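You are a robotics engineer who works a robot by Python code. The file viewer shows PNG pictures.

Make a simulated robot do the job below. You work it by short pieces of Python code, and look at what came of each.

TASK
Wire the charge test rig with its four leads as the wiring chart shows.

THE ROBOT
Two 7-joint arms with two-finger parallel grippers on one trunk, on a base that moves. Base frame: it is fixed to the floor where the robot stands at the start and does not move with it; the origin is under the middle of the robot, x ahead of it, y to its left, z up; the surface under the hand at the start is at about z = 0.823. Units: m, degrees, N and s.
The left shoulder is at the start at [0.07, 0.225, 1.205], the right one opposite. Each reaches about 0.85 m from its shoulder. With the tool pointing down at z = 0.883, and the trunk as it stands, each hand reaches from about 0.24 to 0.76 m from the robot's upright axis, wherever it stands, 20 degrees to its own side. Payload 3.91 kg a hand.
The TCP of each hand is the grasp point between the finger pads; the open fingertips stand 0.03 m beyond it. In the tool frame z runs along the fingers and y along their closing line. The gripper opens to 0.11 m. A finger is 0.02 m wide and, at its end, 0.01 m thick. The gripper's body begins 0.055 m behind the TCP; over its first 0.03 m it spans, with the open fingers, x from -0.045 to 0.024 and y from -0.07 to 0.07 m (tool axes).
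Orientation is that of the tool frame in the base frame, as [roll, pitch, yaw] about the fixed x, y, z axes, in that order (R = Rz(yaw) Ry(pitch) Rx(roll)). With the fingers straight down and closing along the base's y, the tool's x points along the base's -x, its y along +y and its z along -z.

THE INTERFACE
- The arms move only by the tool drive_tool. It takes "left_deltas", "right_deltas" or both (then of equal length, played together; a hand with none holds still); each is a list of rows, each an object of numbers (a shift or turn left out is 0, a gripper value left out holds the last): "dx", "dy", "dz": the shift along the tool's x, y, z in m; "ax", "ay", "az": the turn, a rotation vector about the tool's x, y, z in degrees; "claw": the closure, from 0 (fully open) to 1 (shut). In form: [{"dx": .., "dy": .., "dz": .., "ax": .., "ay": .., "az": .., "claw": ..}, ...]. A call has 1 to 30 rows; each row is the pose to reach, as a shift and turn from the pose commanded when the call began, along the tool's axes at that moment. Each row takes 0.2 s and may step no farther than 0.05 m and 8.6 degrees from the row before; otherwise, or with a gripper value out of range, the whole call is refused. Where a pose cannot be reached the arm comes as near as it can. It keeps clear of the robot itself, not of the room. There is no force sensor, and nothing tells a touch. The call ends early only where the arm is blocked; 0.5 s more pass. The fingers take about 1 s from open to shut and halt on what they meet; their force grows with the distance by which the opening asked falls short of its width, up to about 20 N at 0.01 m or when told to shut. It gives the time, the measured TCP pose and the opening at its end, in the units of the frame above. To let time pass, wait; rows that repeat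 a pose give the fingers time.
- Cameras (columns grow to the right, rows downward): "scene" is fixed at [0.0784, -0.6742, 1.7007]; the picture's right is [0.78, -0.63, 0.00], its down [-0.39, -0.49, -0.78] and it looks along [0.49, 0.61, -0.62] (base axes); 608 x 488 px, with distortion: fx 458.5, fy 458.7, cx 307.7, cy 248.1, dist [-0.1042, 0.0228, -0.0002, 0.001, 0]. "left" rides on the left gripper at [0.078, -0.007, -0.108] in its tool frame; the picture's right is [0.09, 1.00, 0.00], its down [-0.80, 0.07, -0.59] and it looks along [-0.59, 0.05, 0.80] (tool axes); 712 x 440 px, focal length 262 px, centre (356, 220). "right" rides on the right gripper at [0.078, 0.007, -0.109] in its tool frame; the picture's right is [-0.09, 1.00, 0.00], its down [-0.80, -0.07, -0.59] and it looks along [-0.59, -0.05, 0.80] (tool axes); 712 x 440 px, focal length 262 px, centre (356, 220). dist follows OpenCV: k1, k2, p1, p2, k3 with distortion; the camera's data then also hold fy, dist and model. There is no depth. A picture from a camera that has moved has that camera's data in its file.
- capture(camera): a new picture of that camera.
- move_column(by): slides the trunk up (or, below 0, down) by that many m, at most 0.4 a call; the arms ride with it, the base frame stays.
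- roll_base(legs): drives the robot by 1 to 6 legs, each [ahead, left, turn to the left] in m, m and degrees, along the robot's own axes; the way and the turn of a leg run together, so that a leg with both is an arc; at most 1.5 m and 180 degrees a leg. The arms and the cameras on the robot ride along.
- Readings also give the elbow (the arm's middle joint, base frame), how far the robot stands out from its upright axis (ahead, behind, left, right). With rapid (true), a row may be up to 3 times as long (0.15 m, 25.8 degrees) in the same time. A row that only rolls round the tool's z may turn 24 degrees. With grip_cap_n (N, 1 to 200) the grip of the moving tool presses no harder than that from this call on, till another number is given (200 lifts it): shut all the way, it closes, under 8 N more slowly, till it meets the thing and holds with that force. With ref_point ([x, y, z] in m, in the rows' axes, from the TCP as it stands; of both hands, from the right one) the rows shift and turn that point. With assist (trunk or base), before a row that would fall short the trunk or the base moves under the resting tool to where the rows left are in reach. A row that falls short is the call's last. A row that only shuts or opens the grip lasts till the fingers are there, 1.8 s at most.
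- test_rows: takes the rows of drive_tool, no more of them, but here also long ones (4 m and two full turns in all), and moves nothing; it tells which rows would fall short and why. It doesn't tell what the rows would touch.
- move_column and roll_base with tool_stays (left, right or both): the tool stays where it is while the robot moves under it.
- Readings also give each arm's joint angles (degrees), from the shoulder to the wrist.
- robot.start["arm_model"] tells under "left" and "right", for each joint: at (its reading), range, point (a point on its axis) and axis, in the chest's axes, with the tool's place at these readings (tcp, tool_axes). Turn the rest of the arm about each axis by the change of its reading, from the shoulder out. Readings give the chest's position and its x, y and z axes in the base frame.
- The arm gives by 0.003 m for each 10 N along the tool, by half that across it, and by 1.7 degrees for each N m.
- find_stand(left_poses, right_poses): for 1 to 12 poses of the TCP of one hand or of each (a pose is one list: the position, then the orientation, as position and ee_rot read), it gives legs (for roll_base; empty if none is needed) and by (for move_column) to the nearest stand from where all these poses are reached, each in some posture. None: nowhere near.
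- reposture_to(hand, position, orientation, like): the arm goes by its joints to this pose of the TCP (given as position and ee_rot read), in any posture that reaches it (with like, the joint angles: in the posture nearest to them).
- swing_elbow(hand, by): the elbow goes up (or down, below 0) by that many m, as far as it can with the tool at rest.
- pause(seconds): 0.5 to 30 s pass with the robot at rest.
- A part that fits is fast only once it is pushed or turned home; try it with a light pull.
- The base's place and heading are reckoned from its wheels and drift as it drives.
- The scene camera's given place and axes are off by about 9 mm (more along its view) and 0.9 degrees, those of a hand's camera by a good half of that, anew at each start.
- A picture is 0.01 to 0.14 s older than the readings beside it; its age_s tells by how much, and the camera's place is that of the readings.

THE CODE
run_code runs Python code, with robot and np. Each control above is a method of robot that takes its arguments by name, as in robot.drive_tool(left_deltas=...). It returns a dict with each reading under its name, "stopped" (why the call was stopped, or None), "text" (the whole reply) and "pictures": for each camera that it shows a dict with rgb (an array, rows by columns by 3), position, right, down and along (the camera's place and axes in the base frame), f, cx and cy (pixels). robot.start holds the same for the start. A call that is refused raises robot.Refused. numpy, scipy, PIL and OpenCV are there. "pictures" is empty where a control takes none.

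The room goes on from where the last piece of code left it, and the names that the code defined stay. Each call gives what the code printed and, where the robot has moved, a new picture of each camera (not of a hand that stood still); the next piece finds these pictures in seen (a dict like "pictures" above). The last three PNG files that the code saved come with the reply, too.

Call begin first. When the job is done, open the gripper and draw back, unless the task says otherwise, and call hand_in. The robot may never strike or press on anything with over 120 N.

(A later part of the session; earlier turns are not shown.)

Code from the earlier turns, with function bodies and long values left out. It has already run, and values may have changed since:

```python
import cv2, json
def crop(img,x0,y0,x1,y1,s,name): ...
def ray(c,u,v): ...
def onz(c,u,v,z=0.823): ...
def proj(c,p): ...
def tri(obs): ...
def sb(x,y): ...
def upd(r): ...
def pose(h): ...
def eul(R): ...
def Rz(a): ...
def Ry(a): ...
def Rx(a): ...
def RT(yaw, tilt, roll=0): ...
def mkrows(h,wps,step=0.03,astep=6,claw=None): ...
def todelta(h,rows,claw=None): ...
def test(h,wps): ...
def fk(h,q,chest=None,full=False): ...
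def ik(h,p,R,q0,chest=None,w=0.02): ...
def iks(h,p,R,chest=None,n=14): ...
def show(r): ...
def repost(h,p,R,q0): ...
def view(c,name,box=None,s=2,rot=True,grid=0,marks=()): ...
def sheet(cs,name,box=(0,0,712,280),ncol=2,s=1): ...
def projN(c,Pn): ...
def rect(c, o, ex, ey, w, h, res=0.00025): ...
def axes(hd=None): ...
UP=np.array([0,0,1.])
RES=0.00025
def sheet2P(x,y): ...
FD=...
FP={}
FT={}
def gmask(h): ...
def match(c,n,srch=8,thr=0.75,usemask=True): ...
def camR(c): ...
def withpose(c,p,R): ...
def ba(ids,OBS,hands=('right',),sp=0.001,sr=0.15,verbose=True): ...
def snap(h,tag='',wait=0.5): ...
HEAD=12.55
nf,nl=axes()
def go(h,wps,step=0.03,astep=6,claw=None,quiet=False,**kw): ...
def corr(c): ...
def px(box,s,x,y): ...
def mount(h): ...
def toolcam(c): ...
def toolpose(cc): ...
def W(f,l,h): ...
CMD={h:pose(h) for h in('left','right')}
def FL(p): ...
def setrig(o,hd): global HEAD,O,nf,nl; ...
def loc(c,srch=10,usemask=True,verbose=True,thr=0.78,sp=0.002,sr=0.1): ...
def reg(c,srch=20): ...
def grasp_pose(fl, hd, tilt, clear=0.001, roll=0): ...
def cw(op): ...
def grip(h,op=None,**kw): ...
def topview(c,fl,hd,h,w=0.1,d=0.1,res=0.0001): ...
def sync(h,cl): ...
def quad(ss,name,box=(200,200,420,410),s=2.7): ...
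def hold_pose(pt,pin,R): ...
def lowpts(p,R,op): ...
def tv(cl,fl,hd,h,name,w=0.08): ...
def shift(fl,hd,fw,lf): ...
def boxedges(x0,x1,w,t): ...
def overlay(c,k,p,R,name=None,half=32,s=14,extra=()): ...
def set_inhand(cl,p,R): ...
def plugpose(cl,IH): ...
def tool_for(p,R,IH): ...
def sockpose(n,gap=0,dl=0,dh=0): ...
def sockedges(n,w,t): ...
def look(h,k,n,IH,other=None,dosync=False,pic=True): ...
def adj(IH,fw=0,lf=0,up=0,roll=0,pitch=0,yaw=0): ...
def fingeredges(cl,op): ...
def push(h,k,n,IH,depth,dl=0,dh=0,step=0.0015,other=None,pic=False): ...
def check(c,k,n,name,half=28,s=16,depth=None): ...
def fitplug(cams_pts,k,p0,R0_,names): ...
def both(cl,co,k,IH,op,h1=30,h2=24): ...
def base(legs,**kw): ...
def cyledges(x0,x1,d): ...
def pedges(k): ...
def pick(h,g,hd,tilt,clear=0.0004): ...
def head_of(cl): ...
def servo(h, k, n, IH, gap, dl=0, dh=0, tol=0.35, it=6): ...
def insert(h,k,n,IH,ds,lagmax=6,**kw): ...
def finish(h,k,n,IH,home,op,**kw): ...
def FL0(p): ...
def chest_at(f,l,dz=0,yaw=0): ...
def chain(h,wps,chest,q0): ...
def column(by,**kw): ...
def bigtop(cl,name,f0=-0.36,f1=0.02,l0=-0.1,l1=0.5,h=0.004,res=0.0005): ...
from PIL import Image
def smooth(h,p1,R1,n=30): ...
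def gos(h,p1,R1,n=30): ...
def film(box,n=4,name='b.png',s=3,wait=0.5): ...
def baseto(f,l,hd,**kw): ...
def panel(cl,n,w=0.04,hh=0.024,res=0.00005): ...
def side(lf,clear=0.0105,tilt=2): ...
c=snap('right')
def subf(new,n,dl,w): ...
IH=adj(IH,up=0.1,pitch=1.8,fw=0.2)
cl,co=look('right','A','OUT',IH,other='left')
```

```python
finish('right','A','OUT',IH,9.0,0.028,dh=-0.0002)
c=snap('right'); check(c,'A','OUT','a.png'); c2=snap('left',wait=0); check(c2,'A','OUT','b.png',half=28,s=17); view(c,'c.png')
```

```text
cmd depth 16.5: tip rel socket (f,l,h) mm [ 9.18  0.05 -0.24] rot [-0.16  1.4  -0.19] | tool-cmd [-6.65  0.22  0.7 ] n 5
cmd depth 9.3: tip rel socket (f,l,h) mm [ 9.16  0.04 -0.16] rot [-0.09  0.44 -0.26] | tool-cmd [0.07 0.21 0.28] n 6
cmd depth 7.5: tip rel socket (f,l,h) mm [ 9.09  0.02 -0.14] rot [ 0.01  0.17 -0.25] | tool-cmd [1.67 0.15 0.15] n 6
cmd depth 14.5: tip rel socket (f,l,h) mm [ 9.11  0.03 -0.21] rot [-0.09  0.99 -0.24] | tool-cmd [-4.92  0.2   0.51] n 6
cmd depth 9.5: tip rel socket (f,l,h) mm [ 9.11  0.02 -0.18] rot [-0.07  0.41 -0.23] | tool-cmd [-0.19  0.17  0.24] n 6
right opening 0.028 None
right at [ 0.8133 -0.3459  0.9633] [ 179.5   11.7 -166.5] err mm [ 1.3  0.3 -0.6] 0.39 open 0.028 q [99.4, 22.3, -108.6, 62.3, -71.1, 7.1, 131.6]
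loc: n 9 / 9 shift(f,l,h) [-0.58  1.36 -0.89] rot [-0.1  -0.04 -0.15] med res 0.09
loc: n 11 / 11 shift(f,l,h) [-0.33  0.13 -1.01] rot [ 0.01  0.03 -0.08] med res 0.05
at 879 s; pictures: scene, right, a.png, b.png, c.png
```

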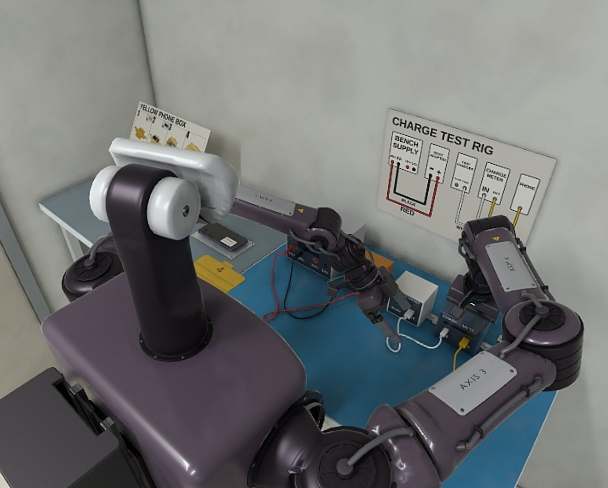

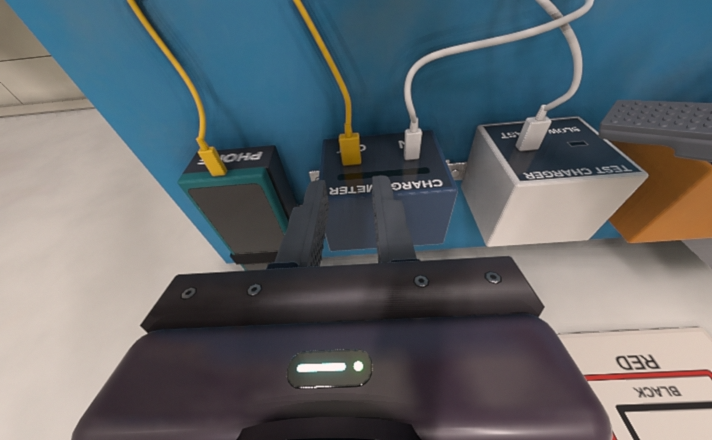

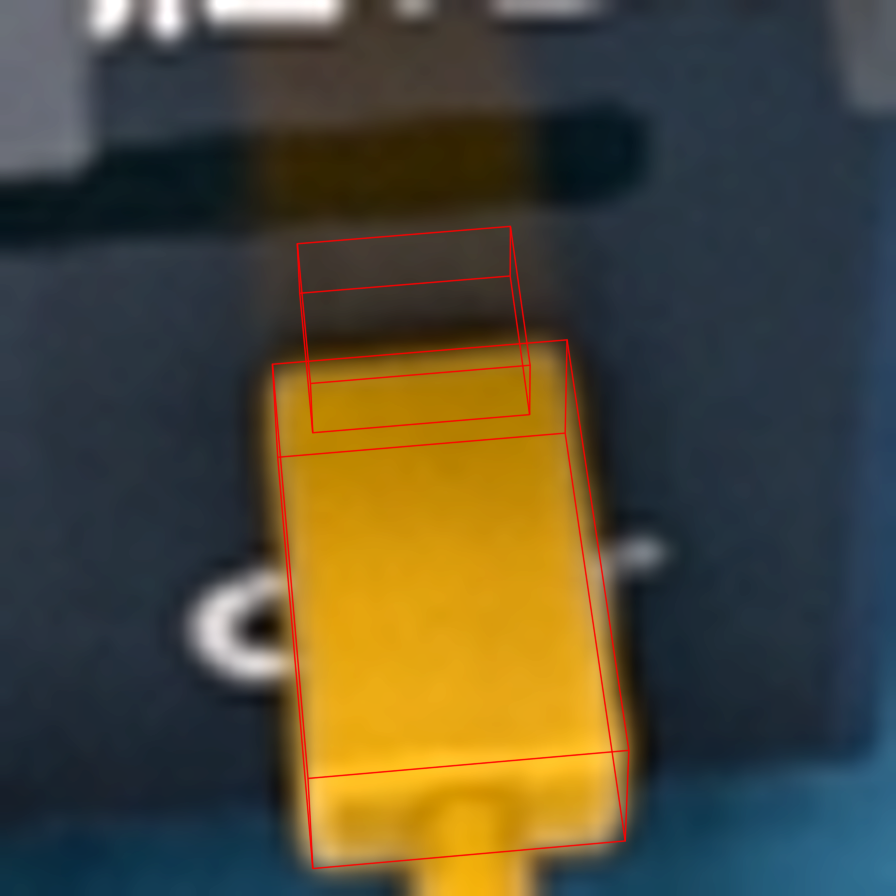

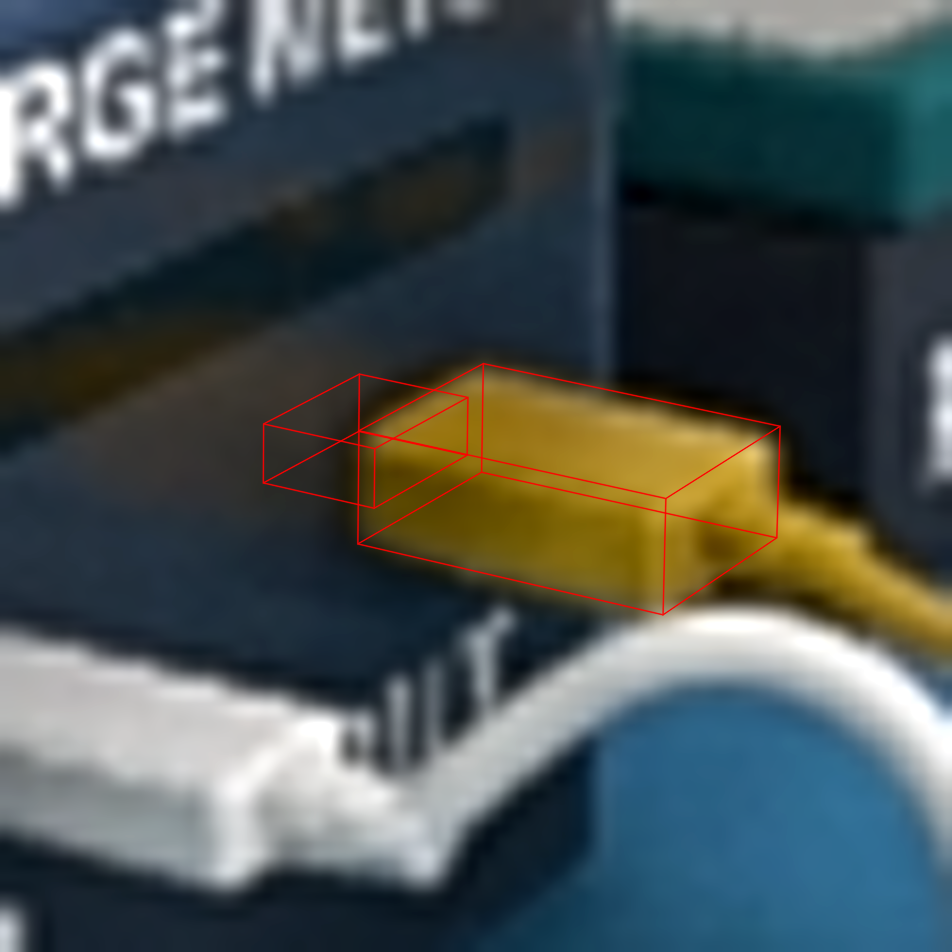

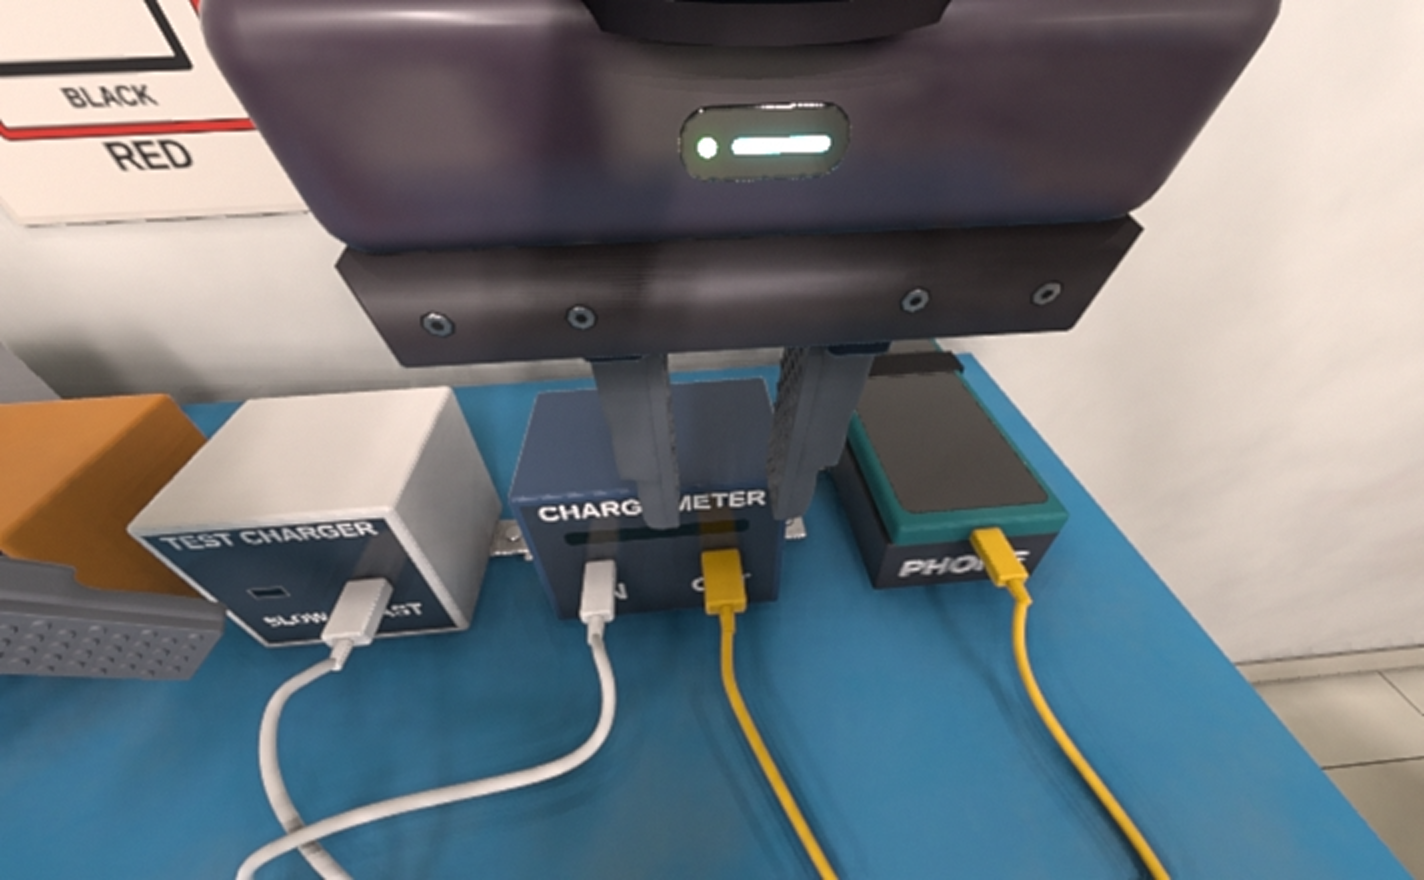

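```python
def tile(c,k,n,half=26,s=8):
    check(c,k,n,'t.png',half=half,s=s); im=np.array(Image.open('t.png').convert('RGB')); im=cv2.resize(im,(400,400)); cv2.putText(im,n,(8,28),0,0.9,(0,255,0),2); return im
c=snap('right')
T1=[tile(c,k,n,half=34) for k,n in(('A','FAST'),('C','IN'),('A','OUT'),('C','PH'))]
wps=[(W(-0.13,-0.03,0.19),RT(HEAD-60,40)),(W(-0.10,0.12,0.18),RT(HEAD-25,25)),(W(-0.07,0.22,0.16),RT(HEAD-10,18))]
r=test('left',wps)
if 'every row' in r['text']:
    go('left',wps,step=0.02)
    c2=snap('left'); T2=[tile(c2,'B',n,half=34) for n in('4V+','4V-','ad-','ad+')]
    import os; os.remove('t.png')
    Image.fromarray(np.vstack([np.hstack(T2),np.hstack(T1)])).save('a.png'); view(c2,'b.png')
```

```text
loc: n 9 / 9 shift(f,l,h) [-0.54  1.32 -0.89] rot [-0.08 -0.06 -0.15] med res 0.08
loc: n 9 / 9 shift(f,l,h) [-0.54  1.32 -0.89] rot [-0.08 -0.06 -0.15] med res 0.08
loc: n 9 / 9 shift(f,l,h) [-0.54  1.32 -0.89] rot [-0.08 -0.06 -0.15] med res 0.08
loc: n 9 / 9 shift(f,l,h) [-0.54  1.32 -0.89] rot [-0.08 -0.06 -0.15] med res 0.08
every row is in reach
left at [0.6781 0.0446 0.9835] [-179.7   18.  -176.8] err mm [-0.1 -0.7  0. ] 0.48 open 0.1 q [108.2, 42.5, -115.1, 86.1, -62.9, 4.2, 124.3]
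loc: n 14 / 15 shift(f,l,h) [ 1.1   0.49 -0.14] rot [ 0.05 -0.03 -0.21] med res 0.06
loc: n 14 / 15 shift(f,l,h) [ 1.1   0.49 -0.14] rot [ 0.05 -0.03 -0.21] med res 0.06
loc: n 14 / 15 shift(f,l,h) [ 1.1   0.49 -0.14] rot [ 0.05 -0.03 -0.21] med res 0.06
loc: n 14 / 15 shift(f,l,h) [ 1.1   0.49 -0.14] rot [ 0.05 -0.03 -0.21] med res 0.06
at 885 s; pictures: scene, left, a.png, b.png
```

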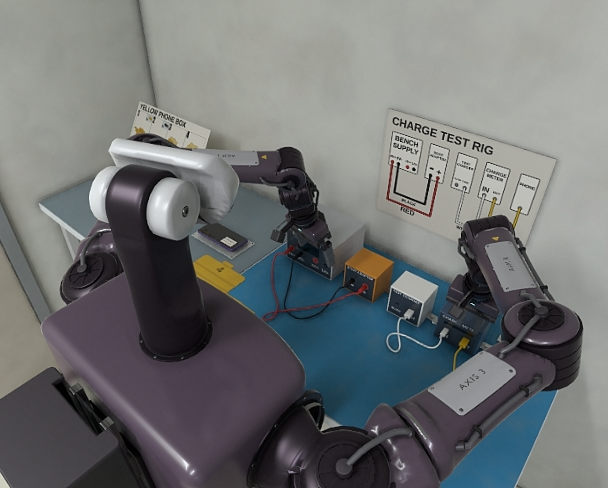

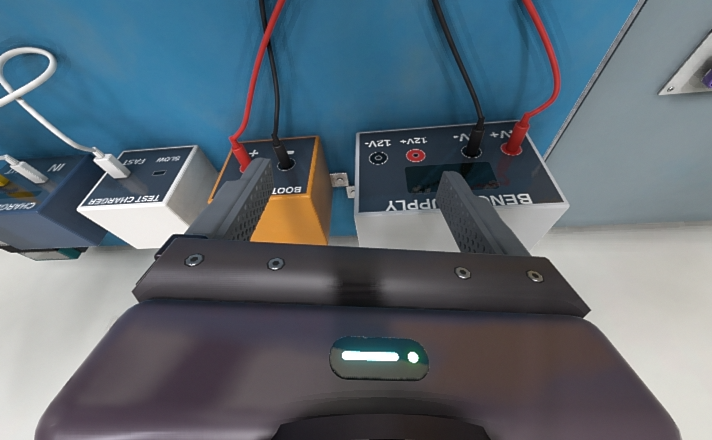

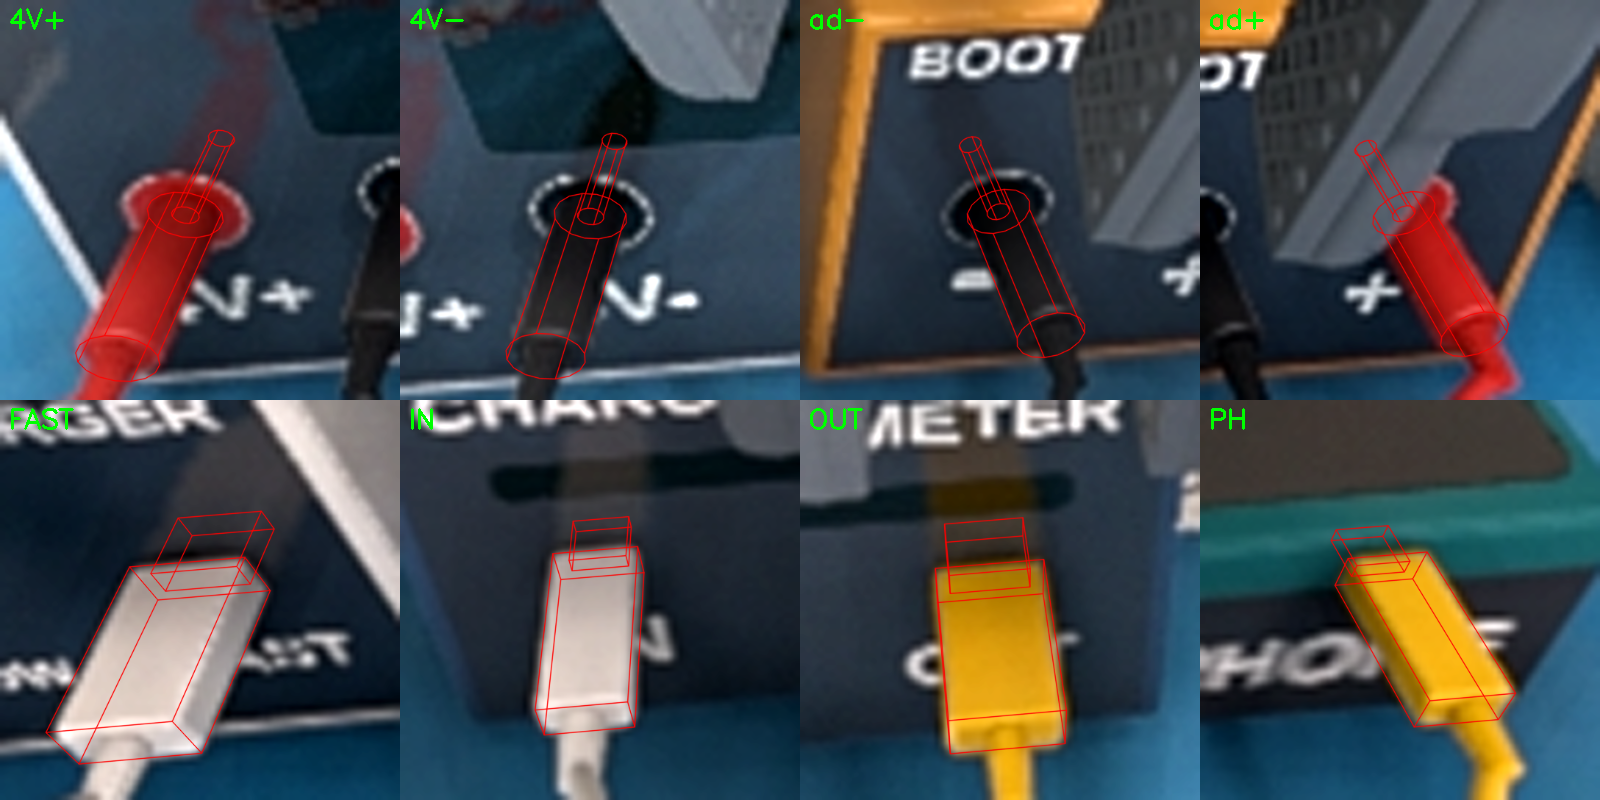

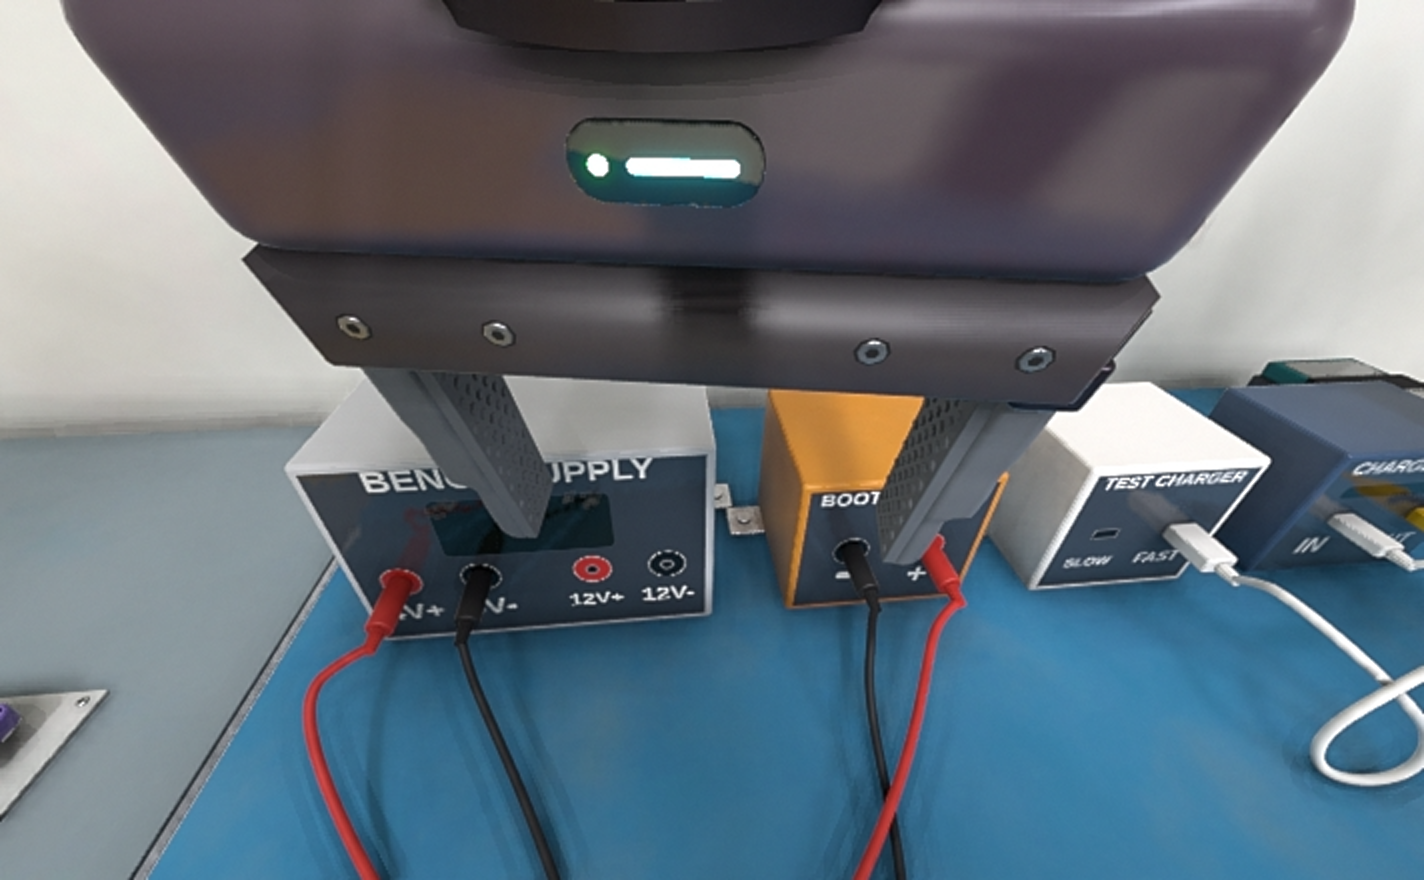

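```python
p,R=CMD['right']
wr=[(p+UP*0.06-nf*0.02,R),(W(-0.24,-0.30,0.28),RT(HEAD+20,30))]
wl=[(W(-0.10,0.22,0.21),RT(HEAD-12,20)),(W(-0.24,0.24,0.28),RT(HEAD-25,30))]
for h,w in(('right',wr),('left',wl)):
    r=test(h,w)
    if 'every row' in r['text']: go(h,w,step=0.02); grip(h,0.11)
upd(robot.pause(seconds=3))
c=snap('right'); view(c,'a.png'); c2=snap('left',wait=0); view(c2,'b.png')
s=snap('scene',wait=0); view(s,'c.png',box=(240,90,600,460),s=3.5,rot=False)
```

```text
every row is in reach
right at [ 0.6375 -0.4992  1.1038] [ 179.8   30.2 -146.4] err mm [3.3 0.8 0.3] 0.34 open 0.028 q [127.6, 81.9, -104.8, 130.2, -77.0, 3.9, 120.4]
right opening 0.1099 None
every row is in reach
left at [0.5086 0.0249 1.1033] [179.9  29.7 168.2] err mm [ 0.4 -0.2 -0.2] 0.4 open 0.1 q [127.3, 80.4, -104.4, 130.3, -76.1, 6.1, 117.6]
left opening 0.11 None
at 899 s; pictures: scene, right, left, a.png, b.png, c.png
```

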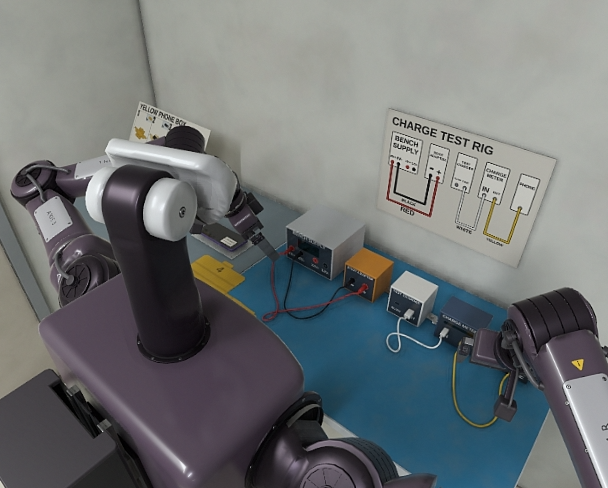

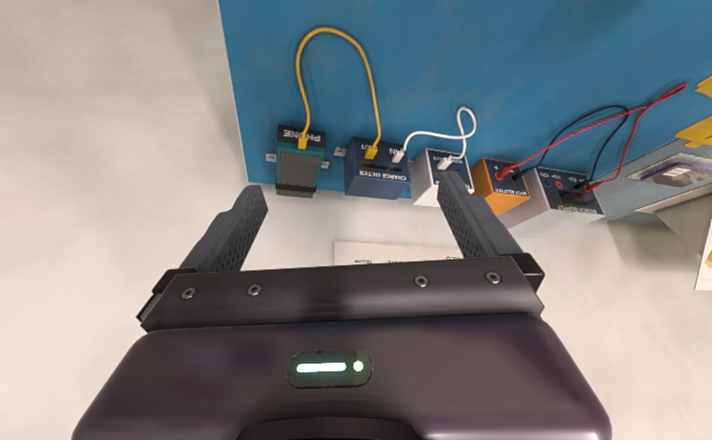

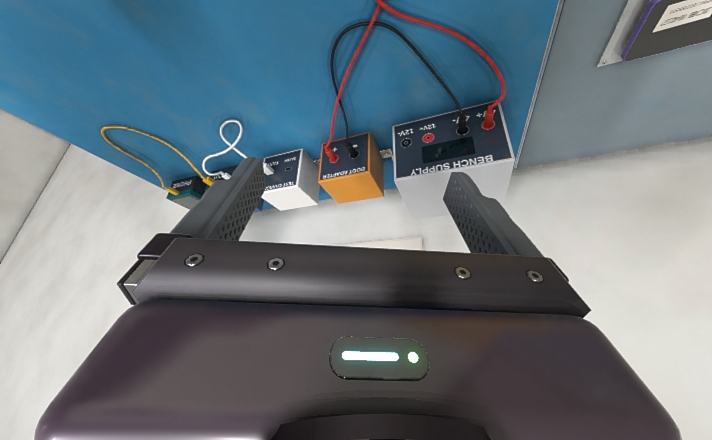

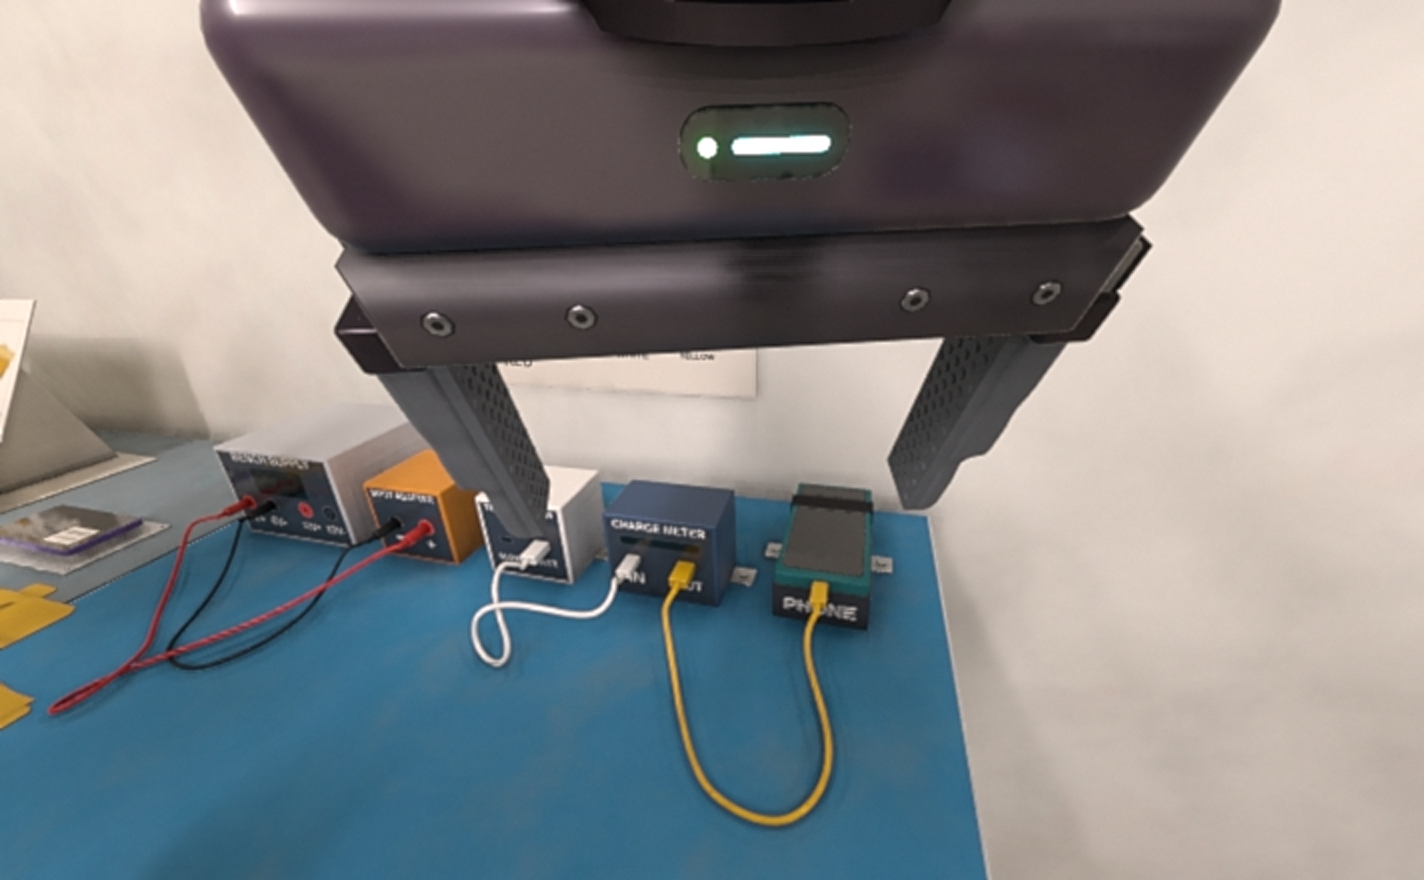

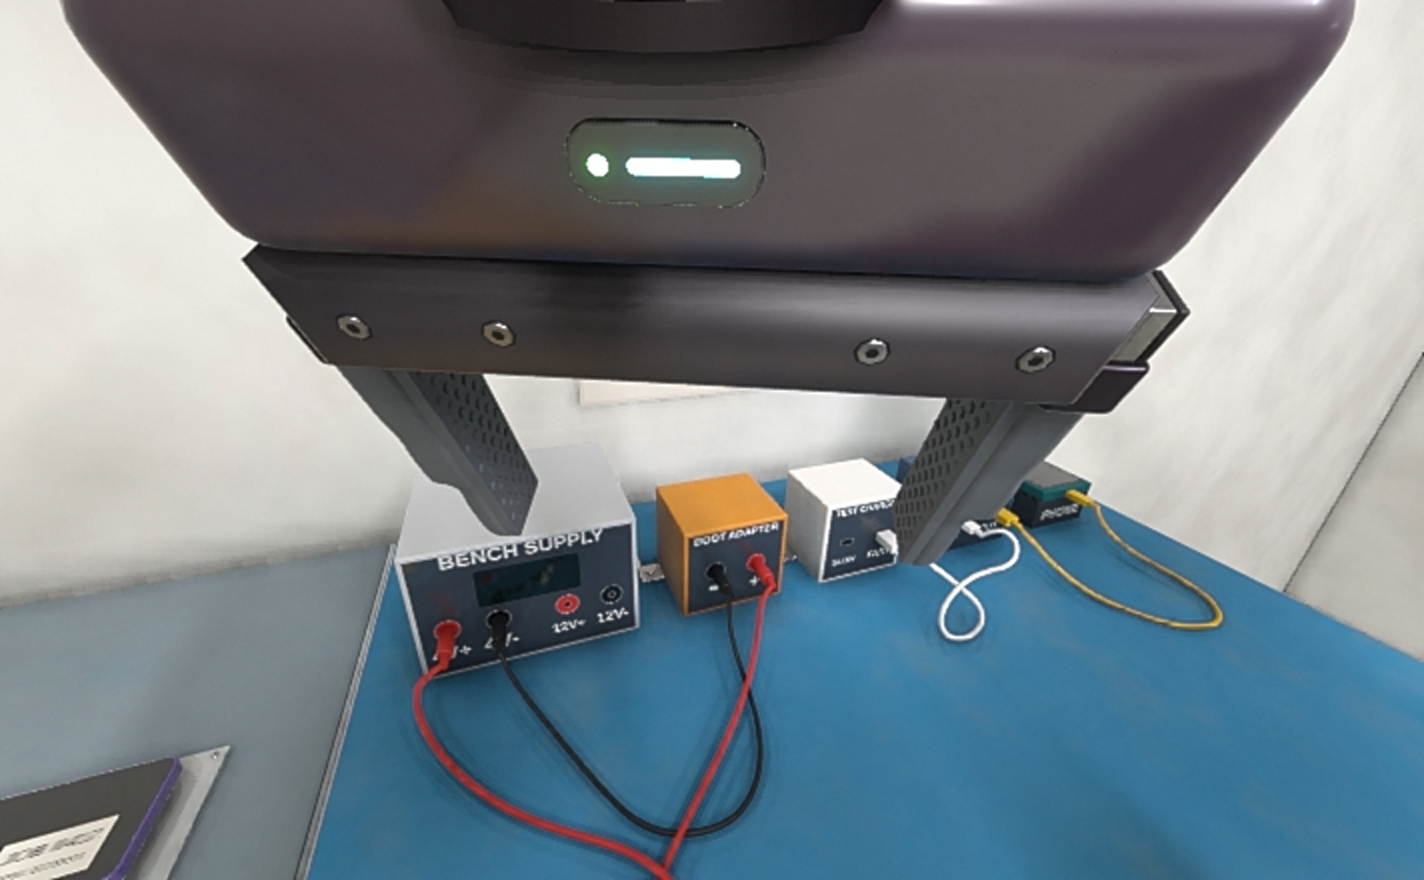

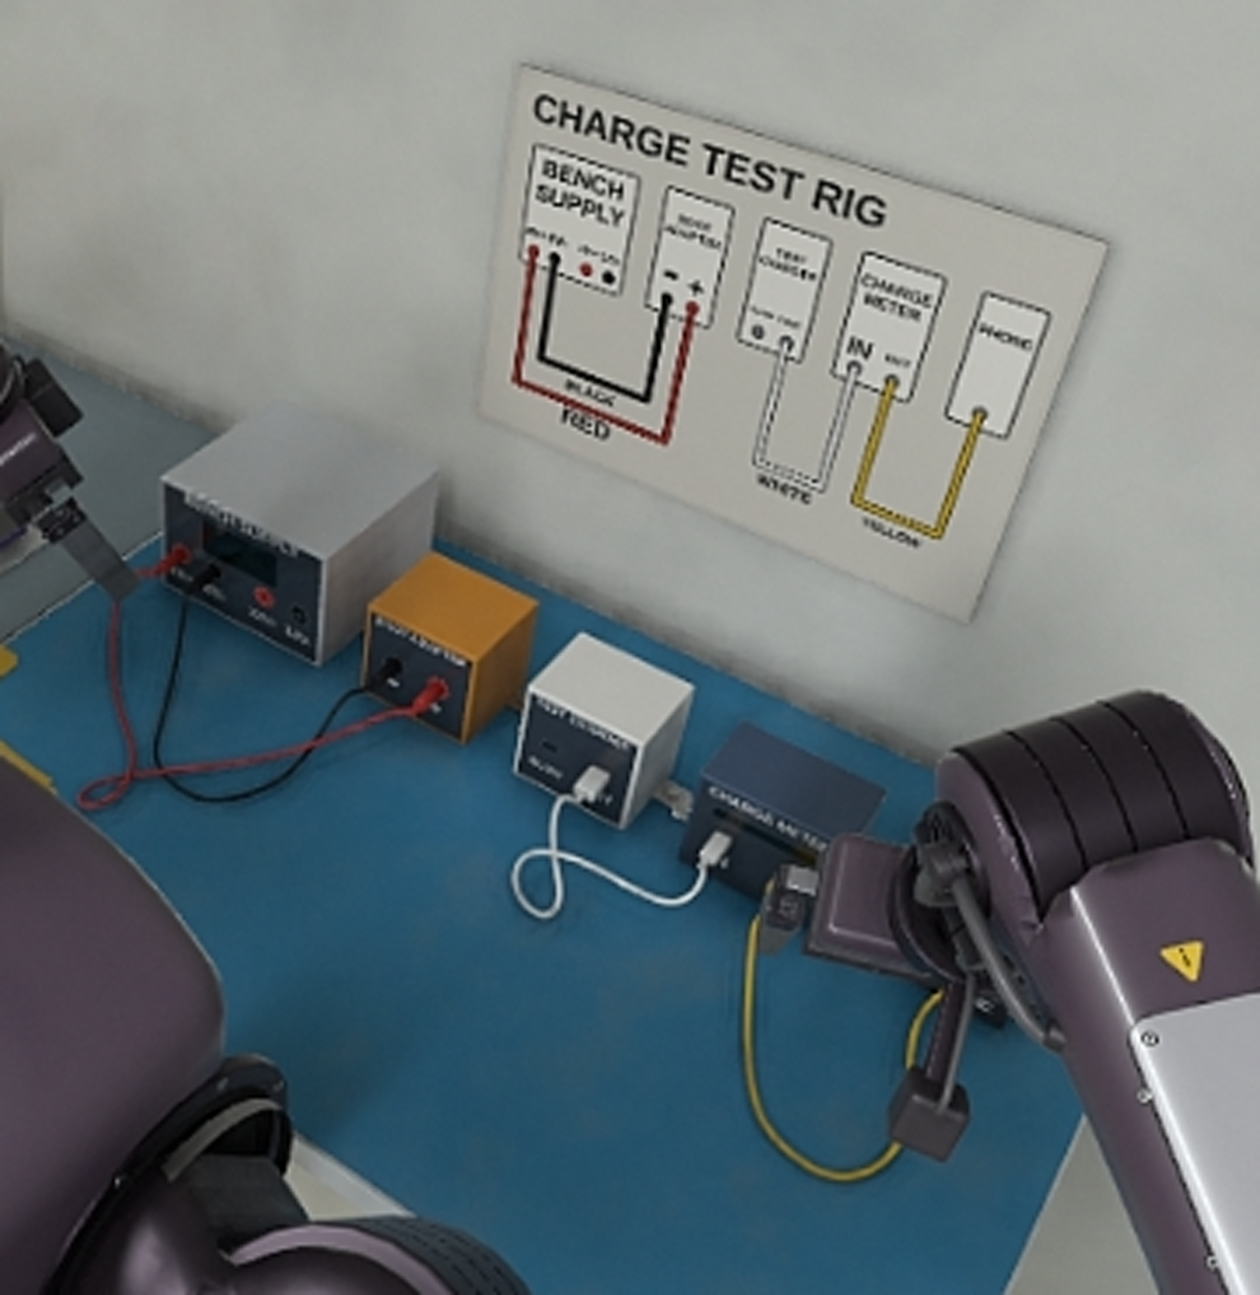

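Request:
hand_in()

```text
Handed in.
```

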